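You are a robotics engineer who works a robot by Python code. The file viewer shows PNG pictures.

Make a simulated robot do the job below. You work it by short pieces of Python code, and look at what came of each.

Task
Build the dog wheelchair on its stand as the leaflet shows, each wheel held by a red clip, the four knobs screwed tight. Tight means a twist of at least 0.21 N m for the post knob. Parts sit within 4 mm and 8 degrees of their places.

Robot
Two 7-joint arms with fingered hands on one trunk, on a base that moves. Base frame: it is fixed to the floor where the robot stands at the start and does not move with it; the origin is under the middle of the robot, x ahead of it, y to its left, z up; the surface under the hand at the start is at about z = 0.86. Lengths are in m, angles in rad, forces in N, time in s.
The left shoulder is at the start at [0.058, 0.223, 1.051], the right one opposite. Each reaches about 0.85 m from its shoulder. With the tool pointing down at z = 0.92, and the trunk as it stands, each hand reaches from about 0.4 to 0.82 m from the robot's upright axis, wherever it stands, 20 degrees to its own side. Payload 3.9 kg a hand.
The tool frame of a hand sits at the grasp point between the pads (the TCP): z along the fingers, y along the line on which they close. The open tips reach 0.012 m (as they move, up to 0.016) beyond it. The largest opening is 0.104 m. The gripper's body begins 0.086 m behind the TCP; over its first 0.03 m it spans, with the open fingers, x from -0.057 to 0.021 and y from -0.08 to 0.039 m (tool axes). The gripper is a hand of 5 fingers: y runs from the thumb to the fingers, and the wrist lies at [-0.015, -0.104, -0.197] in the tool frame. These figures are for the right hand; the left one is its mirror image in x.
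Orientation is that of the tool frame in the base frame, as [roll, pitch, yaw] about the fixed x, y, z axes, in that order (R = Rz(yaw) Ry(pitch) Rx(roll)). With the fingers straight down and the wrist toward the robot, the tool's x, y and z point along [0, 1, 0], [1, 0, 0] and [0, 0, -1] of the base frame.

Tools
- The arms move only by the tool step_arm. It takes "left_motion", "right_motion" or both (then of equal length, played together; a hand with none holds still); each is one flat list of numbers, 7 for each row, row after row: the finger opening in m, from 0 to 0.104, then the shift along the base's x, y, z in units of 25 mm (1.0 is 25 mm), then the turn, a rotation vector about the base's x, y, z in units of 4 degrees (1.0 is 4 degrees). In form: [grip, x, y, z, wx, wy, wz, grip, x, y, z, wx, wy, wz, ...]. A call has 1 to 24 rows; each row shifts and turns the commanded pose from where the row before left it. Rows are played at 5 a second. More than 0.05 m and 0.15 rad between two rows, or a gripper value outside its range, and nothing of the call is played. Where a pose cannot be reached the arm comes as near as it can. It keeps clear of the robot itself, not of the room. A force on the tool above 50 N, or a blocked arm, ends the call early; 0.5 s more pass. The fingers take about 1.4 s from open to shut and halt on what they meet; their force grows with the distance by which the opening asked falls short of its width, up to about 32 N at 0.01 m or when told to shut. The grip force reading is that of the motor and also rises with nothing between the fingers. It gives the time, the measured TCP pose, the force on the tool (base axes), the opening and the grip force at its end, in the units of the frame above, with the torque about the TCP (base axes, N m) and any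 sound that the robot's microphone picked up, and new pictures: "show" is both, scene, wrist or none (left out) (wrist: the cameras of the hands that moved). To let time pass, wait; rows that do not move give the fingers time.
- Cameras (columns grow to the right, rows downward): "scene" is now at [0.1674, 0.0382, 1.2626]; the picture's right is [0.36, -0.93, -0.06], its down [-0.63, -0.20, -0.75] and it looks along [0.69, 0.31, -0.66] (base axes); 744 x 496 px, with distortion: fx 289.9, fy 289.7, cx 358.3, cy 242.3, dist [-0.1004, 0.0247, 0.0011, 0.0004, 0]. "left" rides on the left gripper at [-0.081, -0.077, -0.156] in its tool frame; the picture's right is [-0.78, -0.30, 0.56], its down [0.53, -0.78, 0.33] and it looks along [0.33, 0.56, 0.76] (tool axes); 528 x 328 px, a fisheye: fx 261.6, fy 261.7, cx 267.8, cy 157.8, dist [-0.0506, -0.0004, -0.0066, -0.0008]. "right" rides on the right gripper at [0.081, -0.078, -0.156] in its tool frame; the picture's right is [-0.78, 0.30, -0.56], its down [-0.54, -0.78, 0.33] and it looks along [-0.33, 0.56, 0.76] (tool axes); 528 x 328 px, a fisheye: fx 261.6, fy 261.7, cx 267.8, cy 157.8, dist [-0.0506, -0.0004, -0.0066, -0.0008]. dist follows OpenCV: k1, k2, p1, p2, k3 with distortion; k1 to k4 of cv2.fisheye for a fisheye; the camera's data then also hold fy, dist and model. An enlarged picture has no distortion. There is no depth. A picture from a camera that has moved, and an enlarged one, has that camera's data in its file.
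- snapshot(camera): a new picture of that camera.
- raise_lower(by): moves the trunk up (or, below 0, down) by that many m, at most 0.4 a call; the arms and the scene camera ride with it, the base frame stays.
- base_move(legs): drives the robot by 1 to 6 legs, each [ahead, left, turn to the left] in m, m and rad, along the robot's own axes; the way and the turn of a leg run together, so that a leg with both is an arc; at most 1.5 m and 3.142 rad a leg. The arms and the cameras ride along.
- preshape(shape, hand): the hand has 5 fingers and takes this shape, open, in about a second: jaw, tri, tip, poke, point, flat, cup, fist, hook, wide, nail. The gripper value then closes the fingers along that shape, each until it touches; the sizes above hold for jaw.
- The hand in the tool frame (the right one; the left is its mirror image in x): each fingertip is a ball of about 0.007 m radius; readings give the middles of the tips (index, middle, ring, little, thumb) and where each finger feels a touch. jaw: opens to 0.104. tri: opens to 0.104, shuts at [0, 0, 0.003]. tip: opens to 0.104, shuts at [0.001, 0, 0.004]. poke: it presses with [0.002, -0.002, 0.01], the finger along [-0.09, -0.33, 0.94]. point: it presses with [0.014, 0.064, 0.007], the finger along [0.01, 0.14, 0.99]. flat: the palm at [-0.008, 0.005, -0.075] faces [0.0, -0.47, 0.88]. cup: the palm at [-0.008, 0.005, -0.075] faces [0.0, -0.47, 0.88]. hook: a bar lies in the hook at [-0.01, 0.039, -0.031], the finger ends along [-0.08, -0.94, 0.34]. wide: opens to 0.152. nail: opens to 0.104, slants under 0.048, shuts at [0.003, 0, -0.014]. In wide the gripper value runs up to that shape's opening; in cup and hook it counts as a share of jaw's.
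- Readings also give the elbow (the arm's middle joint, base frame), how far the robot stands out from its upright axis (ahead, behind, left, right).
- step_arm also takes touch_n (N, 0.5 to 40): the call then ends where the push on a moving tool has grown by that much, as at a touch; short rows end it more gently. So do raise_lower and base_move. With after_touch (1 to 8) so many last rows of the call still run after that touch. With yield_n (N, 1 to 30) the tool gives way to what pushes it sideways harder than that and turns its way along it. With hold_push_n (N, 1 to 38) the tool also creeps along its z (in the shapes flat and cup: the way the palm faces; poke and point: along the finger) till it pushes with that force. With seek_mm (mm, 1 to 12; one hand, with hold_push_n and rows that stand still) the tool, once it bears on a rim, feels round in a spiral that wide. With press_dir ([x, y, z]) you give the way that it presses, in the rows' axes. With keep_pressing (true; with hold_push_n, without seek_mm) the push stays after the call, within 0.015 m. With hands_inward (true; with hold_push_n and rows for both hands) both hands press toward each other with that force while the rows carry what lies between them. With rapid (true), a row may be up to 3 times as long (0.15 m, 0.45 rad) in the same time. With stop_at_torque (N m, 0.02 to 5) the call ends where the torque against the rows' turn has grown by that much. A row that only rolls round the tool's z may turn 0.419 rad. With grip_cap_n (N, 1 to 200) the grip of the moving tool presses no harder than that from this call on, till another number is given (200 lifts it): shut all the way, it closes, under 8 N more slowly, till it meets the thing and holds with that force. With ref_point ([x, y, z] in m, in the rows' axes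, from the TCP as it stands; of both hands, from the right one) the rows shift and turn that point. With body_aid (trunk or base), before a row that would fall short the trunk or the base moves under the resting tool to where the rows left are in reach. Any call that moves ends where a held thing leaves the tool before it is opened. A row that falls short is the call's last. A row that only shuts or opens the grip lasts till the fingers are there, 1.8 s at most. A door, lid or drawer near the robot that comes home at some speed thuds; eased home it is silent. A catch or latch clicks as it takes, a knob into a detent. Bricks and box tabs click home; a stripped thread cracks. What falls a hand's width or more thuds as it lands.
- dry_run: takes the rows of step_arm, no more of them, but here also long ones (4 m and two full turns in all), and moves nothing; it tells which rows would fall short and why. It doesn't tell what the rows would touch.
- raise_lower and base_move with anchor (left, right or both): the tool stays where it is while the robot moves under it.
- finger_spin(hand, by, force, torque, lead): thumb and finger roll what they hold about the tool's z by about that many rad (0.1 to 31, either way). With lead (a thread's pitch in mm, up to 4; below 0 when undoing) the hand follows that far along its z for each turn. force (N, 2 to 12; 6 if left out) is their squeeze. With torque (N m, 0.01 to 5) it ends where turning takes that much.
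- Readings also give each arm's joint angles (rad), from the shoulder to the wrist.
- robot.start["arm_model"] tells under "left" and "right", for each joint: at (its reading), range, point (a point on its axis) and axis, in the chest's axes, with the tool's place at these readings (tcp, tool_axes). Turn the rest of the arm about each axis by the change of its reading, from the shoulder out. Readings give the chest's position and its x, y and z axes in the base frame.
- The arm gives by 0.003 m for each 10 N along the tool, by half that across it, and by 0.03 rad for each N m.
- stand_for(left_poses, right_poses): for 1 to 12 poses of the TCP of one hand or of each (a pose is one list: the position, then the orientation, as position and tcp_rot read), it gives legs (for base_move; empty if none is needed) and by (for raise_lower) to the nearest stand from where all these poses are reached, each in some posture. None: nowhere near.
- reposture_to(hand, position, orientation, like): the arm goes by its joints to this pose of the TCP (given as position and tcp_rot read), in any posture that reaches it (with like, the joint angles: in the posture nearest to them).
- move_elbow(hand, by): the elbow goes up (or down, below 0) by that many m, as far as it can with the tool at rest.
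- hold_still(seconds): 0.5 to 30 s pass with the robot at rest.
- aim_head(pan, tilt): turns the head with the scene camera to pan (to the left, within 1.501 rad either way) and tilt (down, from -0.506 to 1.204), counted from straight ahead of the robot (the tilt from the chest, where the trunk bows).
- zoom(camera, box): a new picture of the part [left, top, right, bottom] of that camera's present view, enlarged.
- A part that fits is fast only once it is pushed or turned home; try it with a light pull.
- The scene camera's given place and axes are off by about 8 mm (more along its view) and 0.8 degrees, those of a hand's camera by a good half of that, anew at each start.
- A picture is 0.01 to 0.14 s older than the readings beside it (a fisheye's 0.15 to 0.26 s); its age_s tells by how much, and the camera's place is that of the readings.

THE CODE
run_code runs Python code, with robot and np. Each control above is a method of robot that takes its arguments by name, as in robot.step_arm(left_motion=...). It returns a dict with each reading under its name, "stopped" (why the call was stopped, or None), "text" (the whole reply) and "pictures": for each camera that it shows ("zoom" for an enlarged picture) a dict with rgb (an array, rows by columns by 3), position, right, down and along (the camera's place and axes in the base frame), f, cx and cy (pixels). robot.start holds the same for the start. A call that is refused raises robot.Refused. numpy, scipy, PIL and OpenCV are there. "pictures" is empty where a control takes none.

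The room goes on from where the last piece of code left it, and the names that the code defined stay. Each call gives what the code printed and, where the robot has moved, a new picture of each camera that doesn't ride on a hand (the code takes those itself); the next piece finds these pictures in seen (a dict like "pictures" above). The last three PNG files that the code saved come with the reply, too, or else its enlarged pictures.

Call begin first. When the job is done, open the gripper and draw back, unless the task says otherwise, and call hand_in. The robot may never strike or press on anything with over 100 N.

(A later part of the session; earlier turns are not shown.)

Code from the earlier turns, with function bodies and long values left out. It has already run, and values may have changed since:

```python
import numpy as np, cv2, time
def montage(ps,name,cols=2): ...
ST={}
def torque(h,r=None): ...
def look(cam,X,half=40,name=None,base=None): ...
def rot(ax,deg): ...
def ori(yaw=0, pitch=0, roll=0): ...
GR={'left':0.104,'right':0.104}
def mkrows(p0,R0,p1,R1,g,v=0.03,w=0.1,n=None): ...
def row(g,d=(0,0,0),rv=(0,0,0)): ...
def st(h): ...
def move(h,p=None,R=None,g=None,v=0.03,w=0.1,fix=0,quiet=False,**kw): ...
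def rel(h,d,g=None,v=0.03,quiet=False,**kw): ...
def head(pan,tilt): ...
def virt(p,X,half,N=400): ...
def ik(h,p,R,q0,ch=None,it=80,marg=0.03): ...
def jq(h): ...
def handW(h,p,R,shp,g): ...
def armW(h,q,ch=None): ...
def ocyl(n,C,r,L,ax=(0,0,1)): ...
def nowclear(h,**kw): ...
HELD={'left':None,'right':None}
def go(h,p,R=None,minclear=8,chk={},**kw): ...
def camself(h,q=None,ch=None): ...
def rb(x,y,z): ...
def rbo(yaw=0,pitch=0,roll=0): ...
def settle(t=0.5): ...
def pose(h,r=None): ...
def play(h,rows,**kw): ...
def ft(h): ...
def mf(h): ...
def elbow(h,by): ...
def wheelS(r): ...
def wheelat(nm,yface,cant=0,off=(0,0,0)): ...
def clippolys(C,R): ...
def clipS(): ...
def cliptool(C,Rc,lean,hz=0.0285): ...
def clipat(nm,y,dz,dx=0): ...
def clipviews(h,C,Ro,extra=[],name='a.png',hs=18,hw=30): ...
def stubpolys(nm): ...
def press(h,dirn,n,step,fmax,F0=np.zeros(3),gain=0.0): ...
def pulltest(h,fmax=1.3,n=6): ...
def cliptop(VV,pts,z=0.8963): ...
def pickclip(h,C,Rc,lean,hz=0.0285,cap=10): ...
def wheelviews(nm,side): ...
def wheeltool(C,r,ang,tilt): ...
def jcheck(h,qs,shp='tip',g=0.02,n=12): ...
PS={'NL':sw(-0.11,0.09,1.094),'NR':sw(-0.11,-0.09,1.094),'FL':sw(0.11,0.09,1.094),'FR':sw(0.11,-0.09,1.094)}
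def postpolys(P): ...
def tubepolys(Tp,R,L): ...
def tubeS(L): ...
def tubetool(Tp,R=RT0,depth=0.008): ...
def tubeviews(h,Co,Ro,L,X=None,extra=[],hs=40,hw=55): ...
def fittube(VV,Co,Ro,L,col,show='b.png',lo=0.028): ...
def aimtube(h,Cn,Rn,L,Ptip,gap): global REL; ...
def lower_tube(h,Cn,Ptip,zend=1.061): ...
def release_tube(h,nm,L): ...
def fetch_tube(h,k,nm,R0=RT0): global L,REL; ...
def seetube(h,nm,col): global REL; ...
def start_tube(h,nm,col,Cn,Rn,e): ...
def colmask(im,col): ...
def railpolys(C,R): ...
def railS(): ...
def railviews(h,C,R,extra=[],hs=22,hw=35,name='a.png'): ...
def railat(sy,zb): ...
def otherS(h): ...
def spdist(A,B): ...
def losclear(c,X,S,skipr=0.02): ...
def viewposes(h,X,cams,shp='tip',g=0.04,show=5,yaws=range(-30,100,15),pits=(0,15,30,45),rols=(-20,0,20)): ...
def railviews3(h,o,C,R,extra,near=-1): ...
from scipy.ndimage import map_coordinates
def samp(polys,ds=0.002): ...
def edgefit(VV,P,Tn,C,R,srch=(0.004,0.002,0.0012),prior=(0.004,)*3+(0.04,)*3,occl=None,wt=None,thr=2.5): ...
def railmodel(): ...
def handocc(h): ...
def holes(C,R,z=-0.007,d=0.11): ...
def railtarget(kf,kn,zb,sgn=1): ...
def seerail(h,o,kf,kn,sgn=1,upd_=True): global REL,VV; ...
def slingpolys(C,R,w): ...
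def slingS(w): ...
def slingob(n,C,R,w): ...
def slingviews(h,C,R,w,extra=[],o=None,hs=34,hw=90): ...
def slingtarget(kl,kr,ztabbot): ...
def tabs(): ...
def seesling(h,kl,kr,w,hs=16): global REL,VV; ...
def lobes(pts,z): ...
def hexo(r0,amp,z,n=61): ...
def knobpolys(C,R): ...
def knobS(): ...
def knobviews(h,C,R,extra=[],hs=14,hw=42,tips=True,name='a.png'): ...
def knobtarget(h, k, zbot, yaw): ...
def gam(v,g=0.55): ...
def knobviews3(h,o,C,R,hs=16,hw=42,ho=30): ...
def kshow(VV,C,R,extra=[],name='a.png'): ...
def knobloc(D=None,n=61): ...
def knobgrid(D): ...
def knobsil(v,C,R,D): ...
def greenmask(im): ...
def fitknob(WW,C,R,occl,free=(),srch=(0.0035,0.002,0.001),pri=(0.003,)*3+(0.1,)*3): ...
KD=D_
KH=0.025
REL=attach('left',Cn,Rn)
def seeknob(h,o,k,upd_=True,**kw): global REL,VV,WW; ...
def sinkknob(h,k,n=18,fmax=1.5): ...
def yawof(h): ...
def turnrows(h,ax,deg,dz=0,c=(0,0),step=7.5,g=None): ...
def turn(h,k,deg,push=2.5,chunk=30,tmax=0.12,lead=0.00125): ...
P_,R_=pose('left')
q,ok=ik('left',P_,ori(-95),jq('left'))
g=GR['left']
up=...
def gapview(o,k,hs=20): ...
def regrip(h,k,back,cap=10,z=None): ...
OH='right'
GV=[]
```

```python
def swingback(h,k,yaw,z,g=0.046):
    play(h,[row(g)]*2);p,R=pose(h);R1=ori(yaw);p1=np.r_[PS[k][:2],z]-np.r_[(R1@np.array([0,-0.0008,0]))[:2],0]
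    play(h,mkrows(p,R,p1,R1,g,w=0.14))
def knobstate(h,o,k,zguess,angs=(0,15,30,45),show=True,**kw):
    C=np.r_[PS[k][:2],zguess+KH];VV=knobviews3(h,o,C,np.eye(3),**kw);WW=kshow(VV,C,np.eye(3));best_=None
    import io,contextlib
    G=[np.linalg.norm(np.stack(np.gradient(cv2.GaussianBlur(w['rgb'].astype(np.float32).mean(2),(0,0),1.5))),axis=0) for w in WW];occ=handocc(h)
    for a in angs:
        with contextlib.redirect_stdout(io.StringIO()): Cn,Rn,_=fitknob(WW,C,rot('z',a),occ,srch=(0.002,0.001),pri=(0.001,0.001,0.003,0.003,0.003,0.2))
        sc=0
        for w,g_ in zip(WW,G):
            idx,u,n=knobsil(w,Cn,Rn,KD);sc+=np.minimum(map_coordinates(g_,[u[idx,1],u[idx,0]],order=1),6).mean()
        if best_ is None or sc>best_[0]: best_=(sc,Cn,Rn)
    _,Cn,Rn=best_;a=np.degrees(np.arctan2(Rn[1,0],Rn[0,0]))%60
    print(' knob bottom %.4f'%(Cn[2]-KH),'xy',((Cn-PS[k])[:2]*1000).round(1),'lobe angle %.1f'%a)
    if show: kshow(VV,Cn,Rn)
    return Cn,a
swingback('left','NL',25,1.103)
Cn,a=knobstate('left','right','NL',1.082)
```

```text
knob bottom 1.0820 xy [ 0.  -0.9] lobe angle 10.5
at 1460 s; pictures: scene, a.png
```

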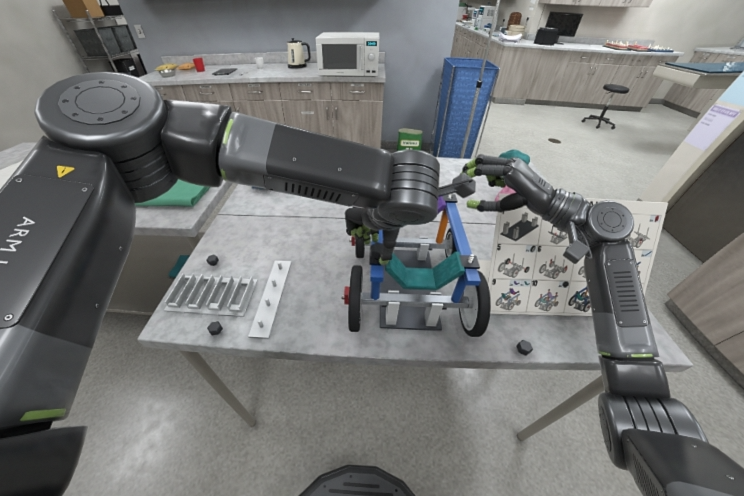

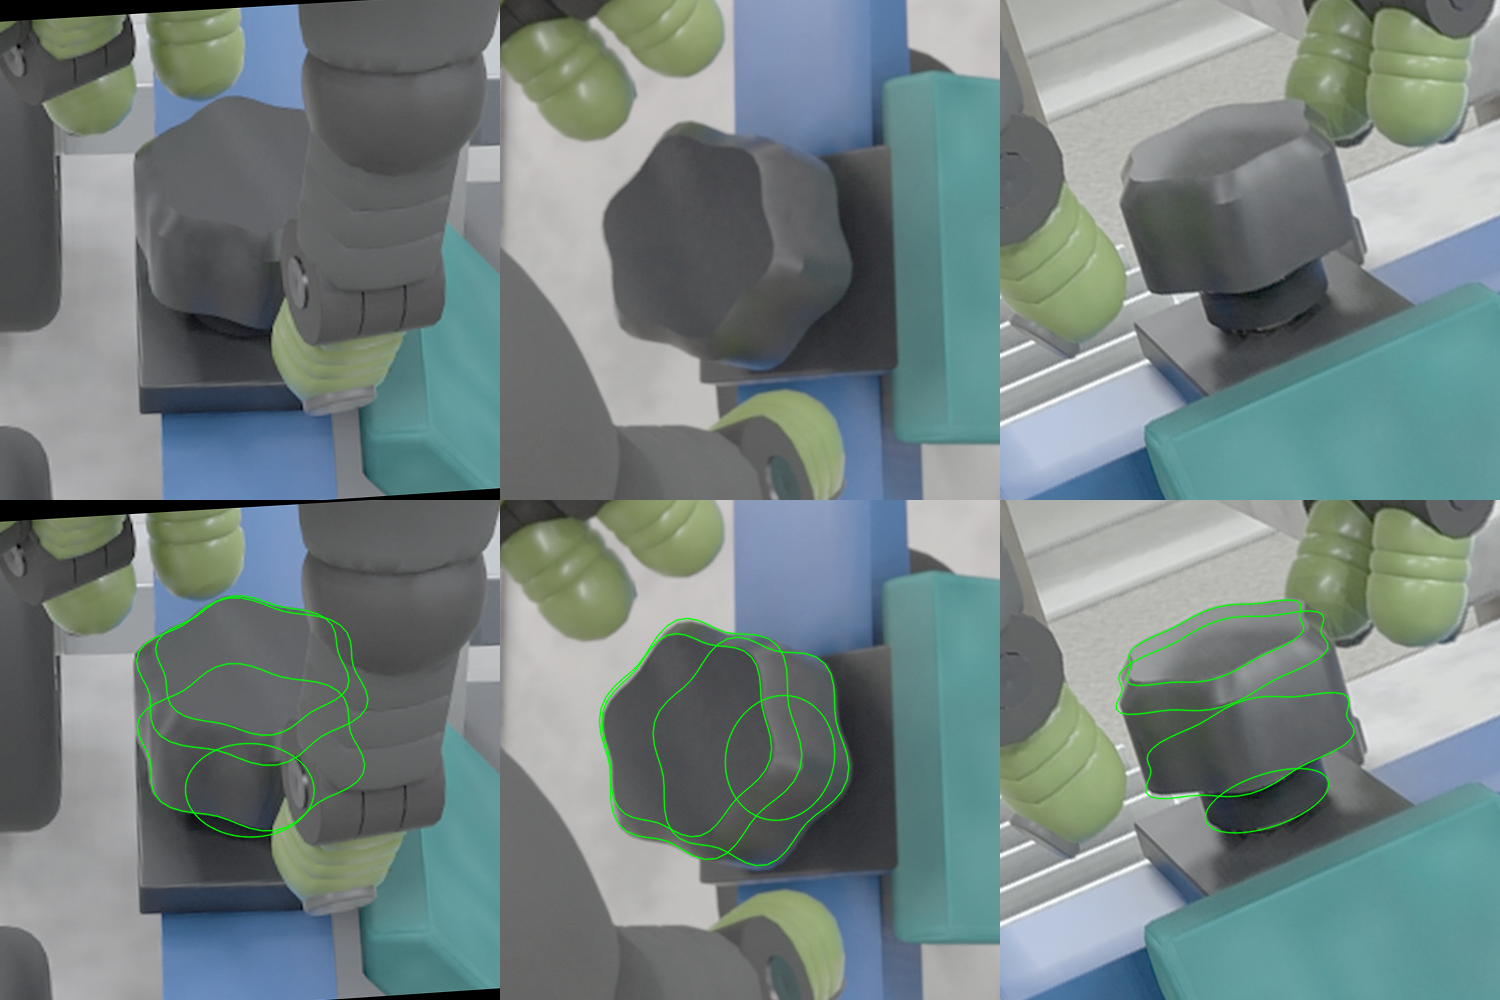

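```python
def tz(h,n=4):
    v=[]
    for i in range(n): settle();v.append(torque(h)[2])
    return float(np.mean(v))
def turn(h,k,deg,push=0.5,chunk=30,tmax=0.12,lead=0.00125,step=7.5):
    done=0
    while done<deg-1e-6:
        F=mf(h);F=np.array([0,0,push]) if F is None else F
        c=np.clip(np.where(np.abs(F[:2])>0.6,F[:2]*0.00025,0),-0.0006,0.0006);dz=np.clip((F[2]-push)*0.00025,-0.0007,0.0007) if abs(F[2]-push)>0.9 else 0
        d=min(chunk,deg-done);r=play(h,turnrows(h,PS[k],-d,dz-lead*d/360,c,step=step)+[row(GR[h])]*3,stop_at_torque=tmax);done+=d
        print('  yaw %.0f z %.4f'%(yawof(h),pose(h)[0][2]),'F',mf(h),'Tz %.2f'%torque(h)[2])
        if r['stopped'] or torque(h)[2]>tmax: return False
    return True
def close(h,cap=10): play(h,[row(0.034)],grip_cap_n=cap);play(h,[row(0.005)]*4,grip_cap_n=cap)
def flatyaw(a,near): return a+30+60*np.round((near-a-30)/60)
for s in range(5):
    y0=flatyaw(a,20);swingback('left','NL',y0,Cn[2]-0.0045);close('left')
    ok=turn('left','NL',min(120,y0+100),step=5)
    if not ok: print('Tz',tz('left'));break
    swingback('left','NL',15,Cn[2]-0.0045);Cn,a=knobstate('left','right','NL',Cn[2]-KH-0.0004)
ft('left')
VV=knobviews3('left','right',Cn,np.eye(3));kshow(VV,Cn,rot('z',a));
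```

```text
yaw 11 z 1.1026 F [-0.98  1.4   0.27] Tz 0.01
  yaw -19 z 1.1025 F [0.34 0.88 0.13] Tz 0.02
  yaw -49 z 1.1022 F [0.43 1.44 0.09] Tz 0.03
  yaw -79 z 1.1022 F [ 0.57 -0.76 -0.02] Tz 0.04
 knob bottom 1.0811 xy [ 0.3 -0.3] lobe angle 12.7
  yaw 13 z 1.1016 F [-0.58  1.08 -0.1 ] Tz 0.00
  yaw -17 z 1.1015 F [0.38 0.56 0.23] Tz 0.04
  yaw -47 z 1.1014 F [ 0.58 -0.01  0.16] Tz 0.04
  yaw -77 z 1.1012 F [0.83 1.28 0.12] Tz 0.06
 knob bottom 1.0809 xy [ 0.  -0.6] lobe angle 13.2
  yaw 13 z 1.1011 F [-0.52  0.35  0.11] Tz 0.02
  yaw -17 z 1.1007 F [-0.54  0.4   0.24] Tz 0.04
  yaw -47 z 1.1005 F [0.86 1.8  0.16] Tz 0.00
  yaw -77 z 1.1005 F [ 0.74 -0.38 -0.19] Tz 0.01
 knob bottom 1.0798 xy [0.2 0.6] lobe angle 15.9
  yaw 16 z 1.0998 F [-0.61  1.99 -0.04] Tz 0.03
  yaw -14 z 1.0997 F [0.35 0.98 0.07] Tz 0.03
  yaw -44 z 1.1000 F [ 0.35  0.55 -0.57] Tz 0.03
  yaw -74 z 1.0996 F [ 0.85 -0.41  0.06] Tz 0.01
 knob bottom 1.0799 xy [ 0.  -0.8] lobe angle 18.1
  yaw 18 z 1.1001 F [-0.36 -0.1   0.06] Tz 0.03
  yaw -12 z 1.1001 F [ 0.52 -0.71 -0.84] Tz 0.06
  yaw -42 z 1.0999 F [ 0.96 -0.04 -0.37] Tz 0.04
  yaw -72 z 1.1000 F [ 1.84 -0.45 -0.03] Tz 0.06
 knob bottom 1.0792 xy [ 0.  -0.7] lobe angle 22.2
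t 1549.4 I [-8.7 30.1  4.4] M [ 9.4 30.2  4. ] T [  0.5 -30.    2.7] gf 0.1 F [ 0.4 -0.3 -0.2]
at 1550 s; pictures: scene, a.png
```

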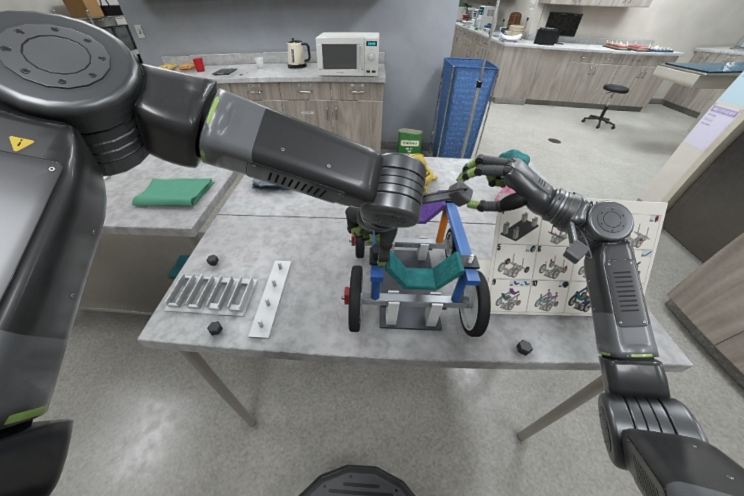

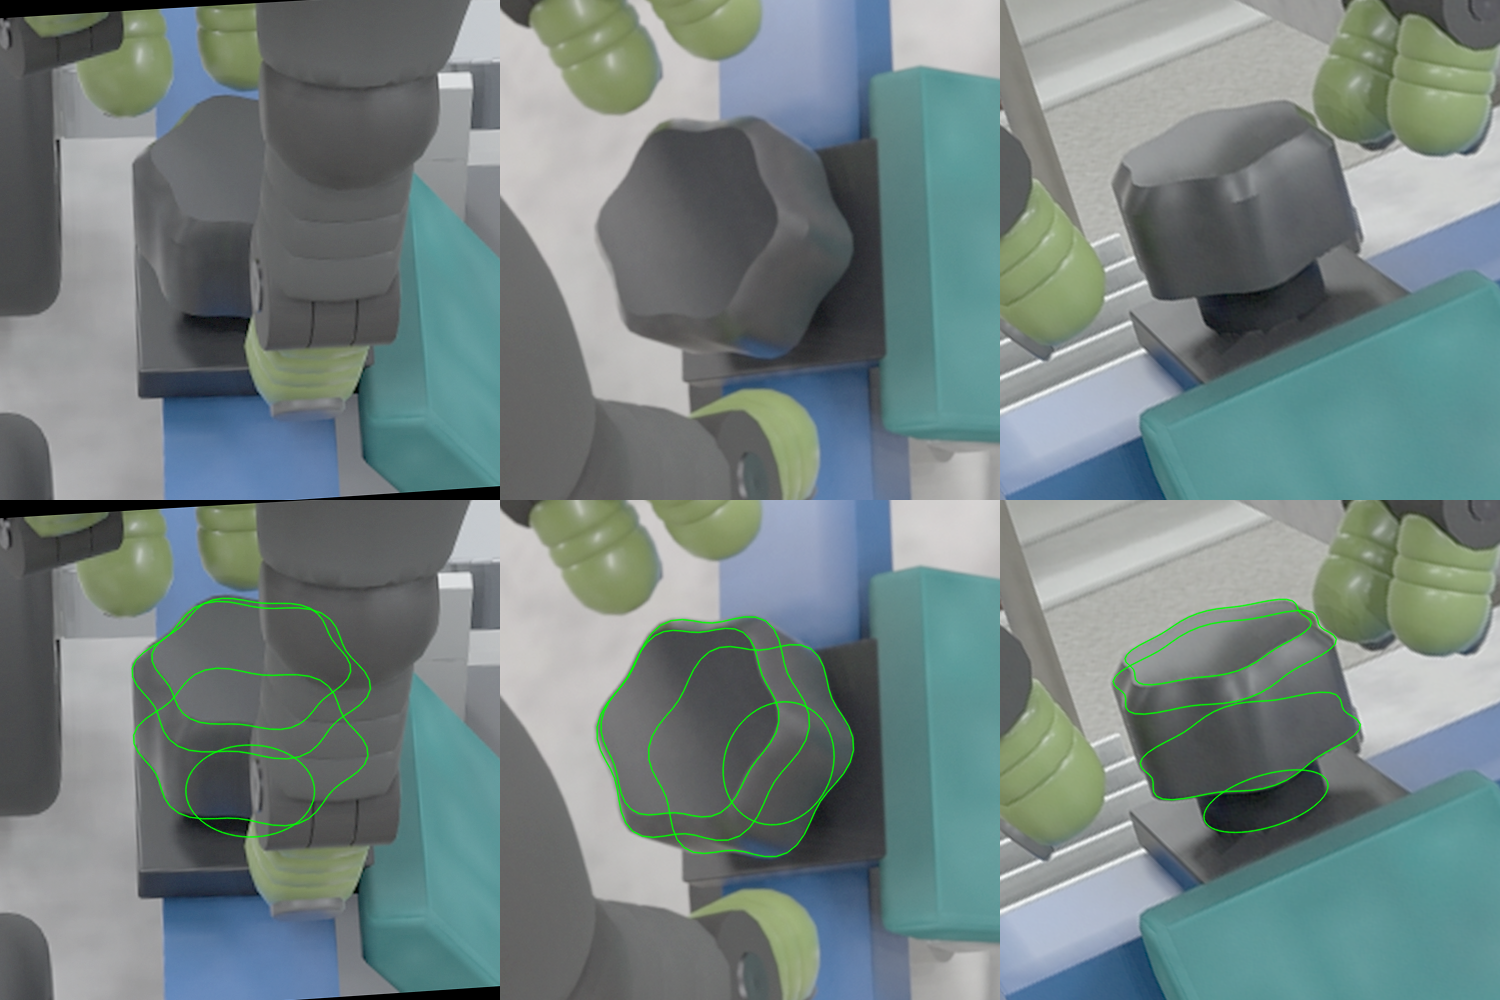

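```python
print(jq('left'));elbow('left',-0.08)
swingback('left','NL',flatyaw(a,0),Cn[2]-0.005);T0=tz('left',6);print('zero',T0)
close('left',12);ft('left')
def tighten(h,k,target,deg=10,n=10,T0=0.0):
    for i in range(n):
        F=mf(h);c=np.clip(np.where(np.abs(F[:2])>0.8,F[:2]*0.0002,0),-0.0005,0.0005);dz=np.clip(F[2]*0.0002,-0.0005,0.0005) if abs(F[2])>1 else 0
        r=play(h,turnrows(h,PS[k],-deg,dz,c,step=2.5)+[row(GR[h])]*2);t1=torque(h)[2]-T0;t=tz(h,3)-T0
        tp=np.array(ST[h+'_fingertips'])*1000
        print('  yaw %.0f'%yawof(h),'F',mf(h),'Tz %.2f then %.3f'%(t1,t),'I',tp[0].round(0),'M',tp[1].round(0),'T',tp[4].round(0),'gf',ST[h+'_grasp_force'])
        if t>target or r['stopped']: break
    return t
tighten('left','NL',0.15,10,9,T0)
VV=knobviews3('left','right',Cn,np.eye(3));kshow(VV,Cn,rot('z',yawof('left')+30));
```

```text
[ 2.056  0.145 -2.035  1.773  1.326 -1.279  1.916]
elbow [0.251  0.4036 1.3431] [ 1.803  0.229 -1.749  1.773  1.131 -1.548  1.819] None
zero -0.01
t 1558.5 I [-9.3 20.3  4. ] M [ 9.4 19.3  4. ] T [ -0.2 -19.5   3.5] gf 8.6 F [0.2 1.4 0.4]
  yaw -18 F [-0.3   0.94  0.11] Tz 0.08 then 0.077 I [-9. 20.  4.] M [ 9. 18.  4.] T [ -0. -19.   3.] gf 11.6
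  yaw -28 F [0.33 0.08 0.25] Tz 0.08 then 0.083 I [-9. 20.  4.] M [ 9. 18.  4.] T [ -0. -19.   3.] gf 11.6
  yaw -38 F [-0.35  1.11 -0.26] Tz 0.08 then 0.060 I [-8. 20.  3.] M [ 9. 18.  4.] T [  1. -20.   3.] gf 12.0
  yaw -48 F [ 2.04  0.57 -0.18] Tz 0.10 then 0.077 I [-8. 21.  4.] M [ 8. 19.  4.] T [  1. -20.   3.] gf 12.2
  yaw -58 F [ 0.9  -0.79  0.15] Tz 0.09 then 0.087 I [-8. 21.  4.] M [ 8. 18.  5.] T [  0. -20.   3.] gf 12.4
  yaw -68 F [0.85 0.16 0.32] Tz 0.13 then 0.113 I [-9. 20.  4.] M [ 9. 18.  5.] T [ -0. -20.   3.] gf 11.8
  yaw -78 F [ 1.96  0.41 -0.21] Tz 0.16 then 0.137 I [-9. 20.  4.] M [ 9. 18.  5.] T [ -0. -20.   3.] gf 11.8
  yaw -88 F [ 1.97 -0.45  0.42] Tz 0.13 then 0.120 I [-9. 20.  4.] M [ 9. 18.  5.] T [ -0. -20.   3.] gf 12.2
  yaw -98 F [1.37 0.15 0.6 ] Tz 0.15 then 0.173 I [-9. 20.  4.] M [ 9. 17.  4.] T [ -0. -20.   3.] gf 12.1
at 1585 s; pictures: scene, a.png
```

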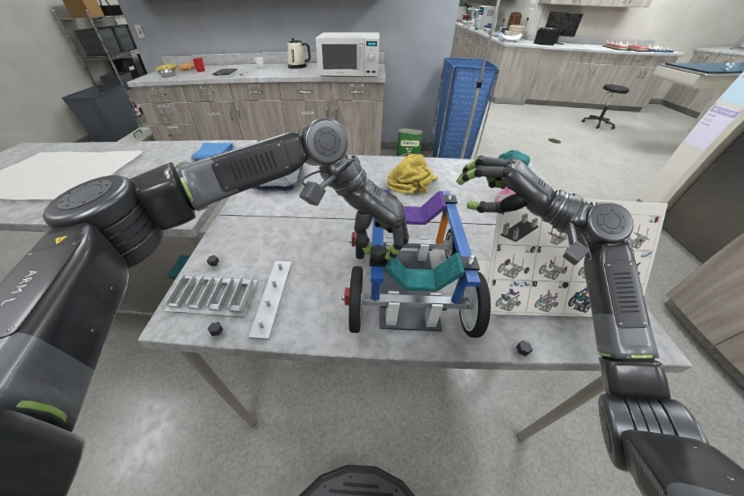

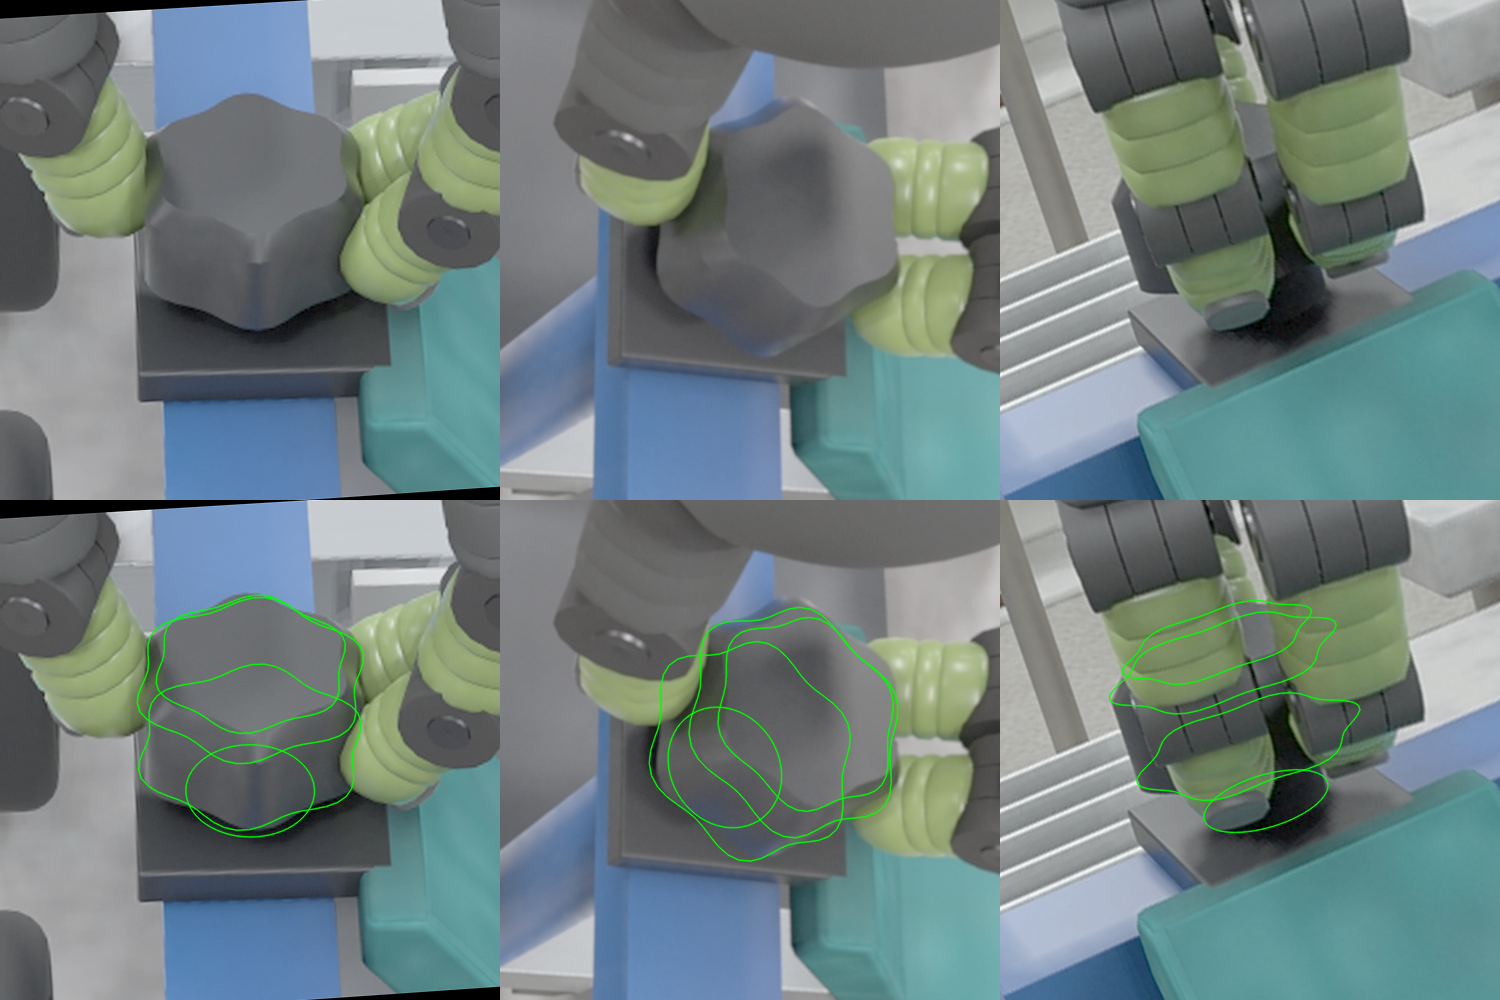

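```python
play('left',turnrows('left',PS['NL'],4,step=2))
swingback('left','NL',20,Cn[2]-0.005);Cn,a=knobstate('left','right','NL',Cn[2]-KH)
swingback('left','NL',flatyaw(a,20),Cn[2]-0.005);T0=(tz('left',6)-0.01)/2;print('zero',T0)
close('left',15);ft('left')
tighten('left','NL',0.265,10,12,T0)
VV=knobviews3('left','right',Cn,np.eye(3));kshow(VV,Cn,rot('z',yawof('left')+30));
```

```text
knob bottom 1.0793 xy [ 0.3 -0.7] lobe angle 2.0
zero -0.0016666666666666666
t 1598.2 I [-9.1 18.3  4.2] M [ 8.5 17.8  3.9] T [ -0.1 -21.9   3.2] gf 10.4 F [0.3 1.4 0.5]
  yaw 22 F [0.6  0.37 0.55] Tz 0.10 then 0.125 I [-8. 19.  3.] M [ 8. 17.  4.] T [ -0. -20.   4.] gf 15.0
  yaw 13 F [1.83 0.78 0.  ] Tz 0.18 then 0.175 I [-8. 19.  3.] M [ 8. 17.  4.] T [  2. -21.   3.] gf 15.0
  yaw 2 F [ 0.77  0.66 -0.04] Tz 0.23 then 0.198 I [-8. 19.  3.] M [10. 17.  4.] T [  2. -21.   3.] gf 14.3
  yaw -7 F [0.76 1.59 0.06] Tz 0.24 then 0.228 I [-8. 19.  3.] M [ 9. 18.  4.] T [  2. -21.   3.] gf 15.0
  yaw -18 F [ 1.77  2.92 -0.13] Tz 0.27 then 0.268 I [-8. 19.  3.] M [ 9. 18.  4.] T [ -0. -21.   3.] gf 15.5
at 1613 s; pictures: scene, a.png
```

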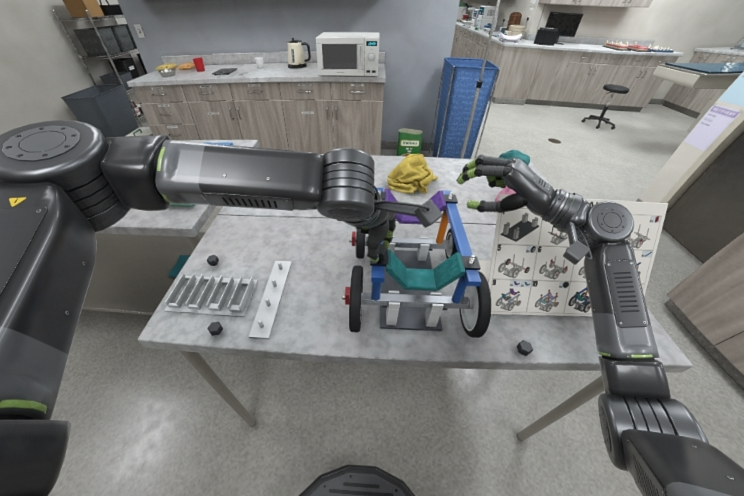

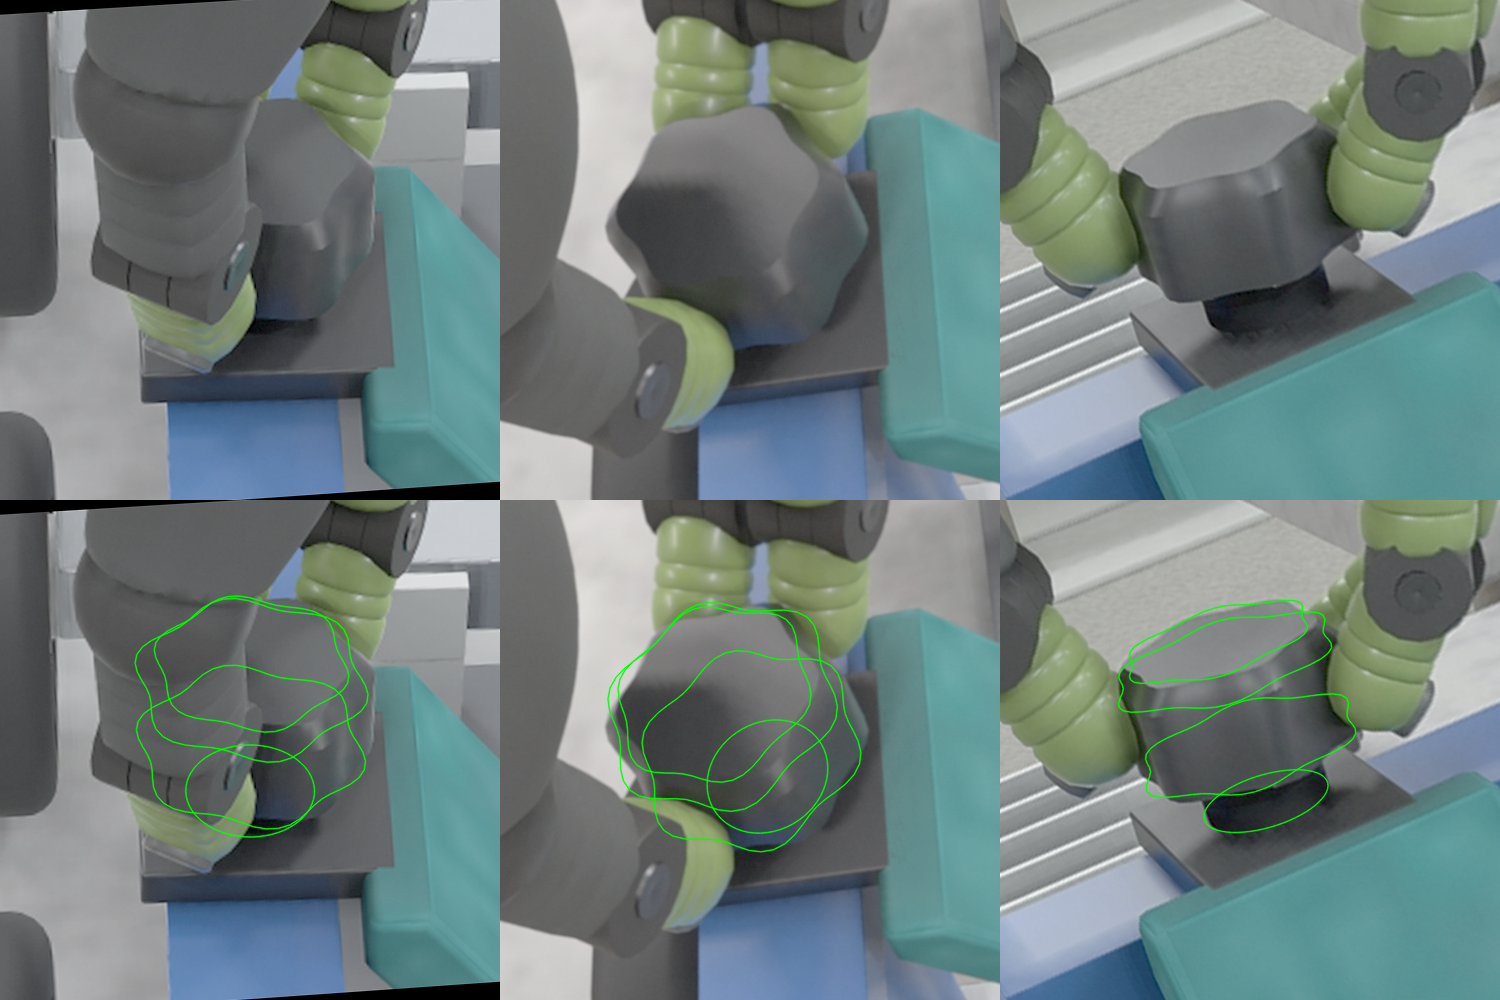

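```python
def knobangle(h,o,k,Cn,a0,**kw):
    VV=knobviews3(h,o,Cn,np.eye(3),**kw);WW=kshow(VV,Cn,rot('z',a0))
    import io,contextlib
    with contextlib.redirect_stdout(io.StringIO()): C2,R2,_=fitknob(WW,Cn,rot('z',a0),handocc(h),srch=(0.002,0.001),pri=(0.001,0.001,0.001,0.003,0.003,0.2))
    a=np.degrees(np.arctan2(R2[1,0],R2[0,0]));kshow(VV,C2,R2);print('   knob angle %.1f'%a);return a
a=knobangle('left','right','NL',Cn,26)
for i in range(3):
    t=tighten('left','NL',0.3,5,1,T0);a=knobangle('left','right','NL',Cn,a-3)
    if t>0.295: break
print(tz('left',8)-T0)
```

```text
knob angle 31.7
  yaw -22 F [ 1.04  1.31 -0.32] Tz 0.29 then 0.228 I [-9. 19.  3.] M [ 9. 16.  4.] T [  8. -18.   1.] gf 15.1
   knob angle 28.7
  yaw -28 F [2.44 2.54 0.06] Tz 0.02 then 0.005 I [-8. 21.  5.] M [10. 15.  2.] T [  2. -19.   2.] gf 14.7
   knob angle 29.0
  yaw -33 F [1.68 3.54 0.36] Tz 0.00 then 0.035 I [-8. 20.  5.] M [ 9. 14.  4.] T [ -0. -19.   2.] gf 15.0
   knob angle 29.8
0.07666666666666667
at 1626 s; pictures: scene, a.png
```

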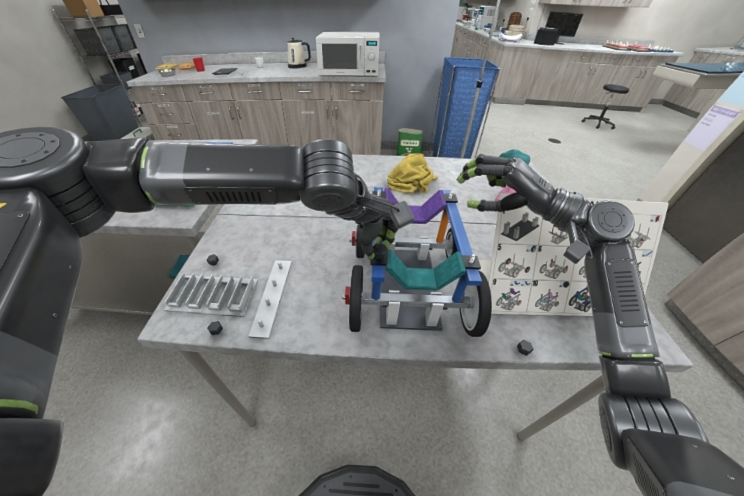

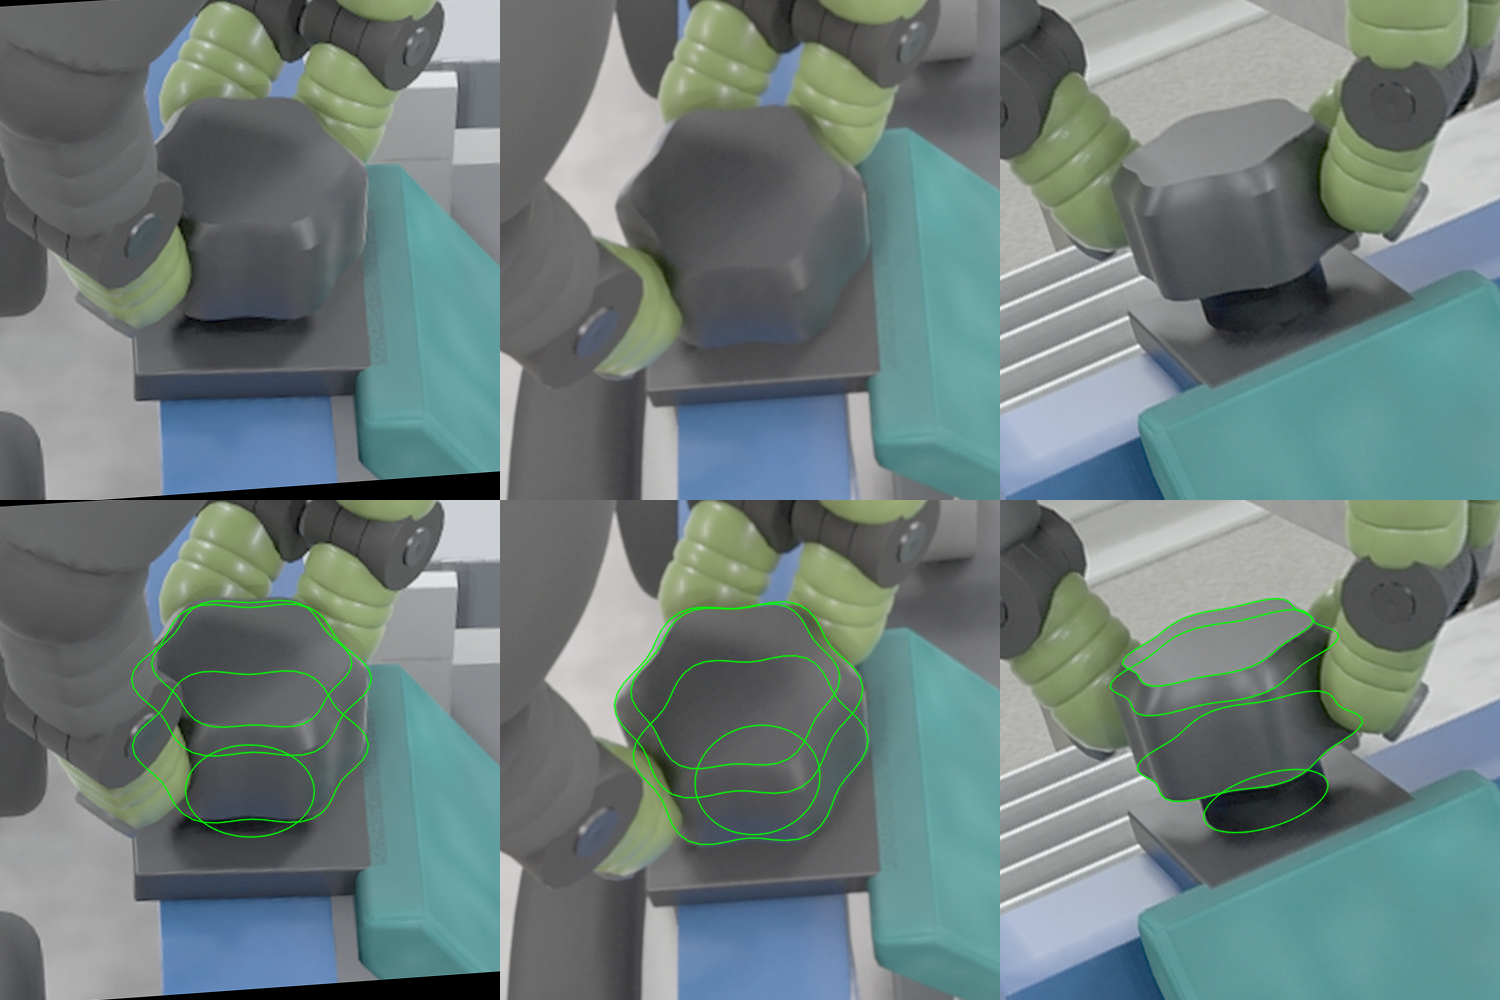

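```python
swingback('left','NL',flatyaw(a,0),Cn[2]-0.005);T0=(tz('left',6))/2;print('zero',T0)
a=knobangle('left','right','NL',Cn,a)
close('left',20);ft('left')
for i in range(9):
    t=tighten('left','NL',0.3,4,1,T0);a=knobangle('left','right','NL',Cn,a-1)
    if t>0.29 or (i>2 and t<0.1): break
```

```text
zero -0.0016666666666666663
   knob angle 29.5
t 1636.2 I [-9.7 17.6  3.6] M [ 9.8 18.9  3.7] T [ -0.8 -20.4   2.6] gf 14.1 F [-0.6 -0.4 -0.2]
  yaw -4 F [-0.38  0.45  0.59] Tz 0.06 then 0.062 I [-10.  18.   4.] M [ 9. 18.  4.] T [ -1. -21.   3.] gf 19.9
   knob angle 30.1
  yaw -8 F [0.04 0.7  0.01] Tz 0.08 then 0.105 I [-10.  18.   4.] M [ 9. 18.  4.] T [  0. -20.   3.] gf 20.7
   knob angle 29.6
  yaw -12 F [ 0.58  1.46 -0.03] Tz 0.16 then 0.172 I [-10.  18.   4.] M [ 8. 18.  4.] T [ -1. -19.   4.] gf 20.1
   knob angle 28.8
  yaw -16 F [0.98 2.19 0.37] Tz 0.21 then 0.218 I [-8. 19.  4.] M [10. 17.  4.] T [ -0. -20.   3.] gf 19.8
   knob angle 28.7
  yaw -20 F [0.8  1.1  0.41] Tz 0.29 then 0.252 I [-8. 19.  4.] M [ 9. 17.  3.] T [ -0. -20.   4.] gf 20.1
   knob angle 27.8
  yaw -24 F [ 1.07  2.42 -0.07] Tz 0.33 then 0.238 I [-10.  18.   4.] M [ 9. 17.  3.] T [  1. -20.   3.] gf 19.3
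   knob angle 23.3
  yaw -28 F [1.65 1.43 0.19] Tz 0.23 then 0.185 I [-8. 18.  4.] M [ 9. 17.  3.] T [ -1. -20.   3.] gf 19.8
   knob angle 22.4
  yaw -31 F [2.24 0.32 0.41] Tz 0.32 then 0.302 I [-8. 18.  4.] M [ 8. 17.  4.] T [  0. -20.   3.] gf 19.7
   knob angle 20.1
at 1660 s; pictures: scene, a.png
```

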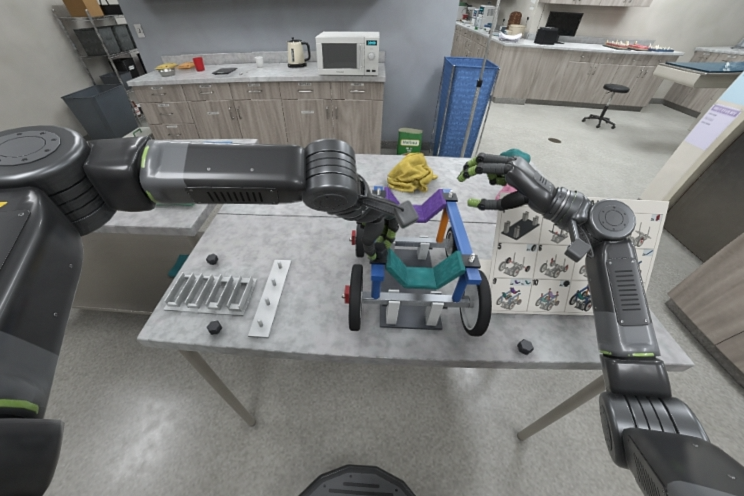

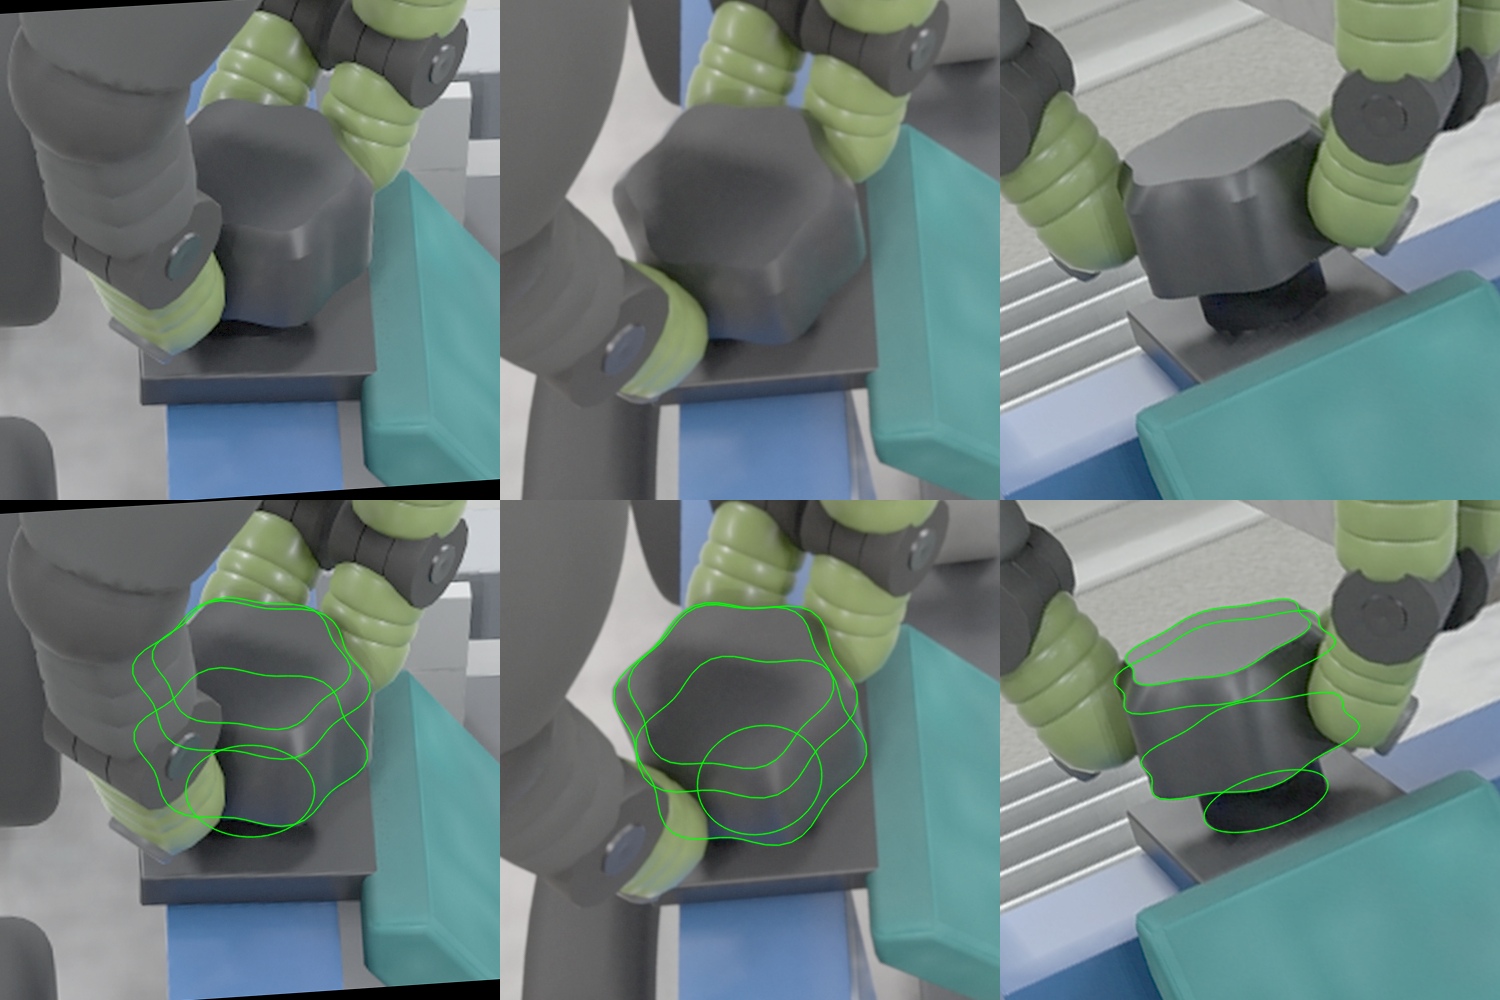

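```python
def releaseknob(h,k,back=14):
    play(h,turnrows(h,PS[k],back,step=3.5));play(h,[row(0.048)]*3);HELD[h]=None
    ocyl('knobOn'+k,np.r_[PS[k][:2],1.092],0.0165,0.025)
    rel(h,(0,0,0.04),v=0.012,quiet=True);p,R=pose(h);move(h,[p[0],p[1],1.2],R,quiet=True)
releaseknob('left','NL')
go('right',[0.44,-0.16,1.25],ori(45,30,0),quiet=True)
go('right',rb(0.38,-0.3,1.28),rbo(30),quiet=True)
KZ=0.886
def findknob(h,C,a0=None):
    VV=knobviews3(h,None,C,np.eye(3),hs=16,hw=42);best_=None;import io,contextlib
    WW=kshow(VV,C,np.eye(3));occ=np.vstack([handocc(h),armW(h,jq(h))[0]])
    G=[np.linalg.norm(np.stack(np.gradient(cv2.GaussianBlur(w['rgb'].astype(np.float32).mean(2),(0,0),1.5))),axis=0) for w in WW]
    for a in (0,15,30,45):
        with contextlib.redirect_stdout(io.StringIO()): Cn,Rn,_=fitknob(WW,C,rot('z',a),occ,srch=(0.004,0.002,0.001),pri=(0.004,0.004,0.0003,0.002,0.002,0.2))
        sc=0
        for w,g_ in zip(WW,G):
            idx,u,n=knobsil(w,Cn,Rn,KD);sc+=np.minimum(map_coordinates(g_,[u[idx,1],u[idx,0]],order=1),10).mean()
        if best_ is None or sc>best_[0]: best_=(sc,Cn,Rn)
    _,Cn,Rn=best_;a=np.degrees(np.arctan2(Rn[1,0],Rn[0,0]))%60;print(Cn,a);kshow(VV,Cn,Rn);return np.r_[Cn[:2],KZ],a
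go('left',[0.40,0.42,1.2],ori(-15),quiet=True)
head(0.5,0.8)
go('left',[0.36,0.54,1.0],ori(-20),quiet=True)
print(jq('left'),nowclear('left'))
KA,aA=findknob('left',np.array([0.3355,0.4925,KZ]))
```

```text
[ 1.536  1.491 -1.738  1.838  1.511 -0.735 -0.002] ([(110, 'knobA', 'tipF'), (128, 'table', 'tipF'), (151, 'pegB1', 'tipF')], [(289, 'knobA', 'fore'), (302, 'table', 'fore'), (320, 'pegB1', 'fore')])
[0.3353 0.4928 0.886 ] 46.00518348881929
at 1676 s; pictures: scene, a.png
```

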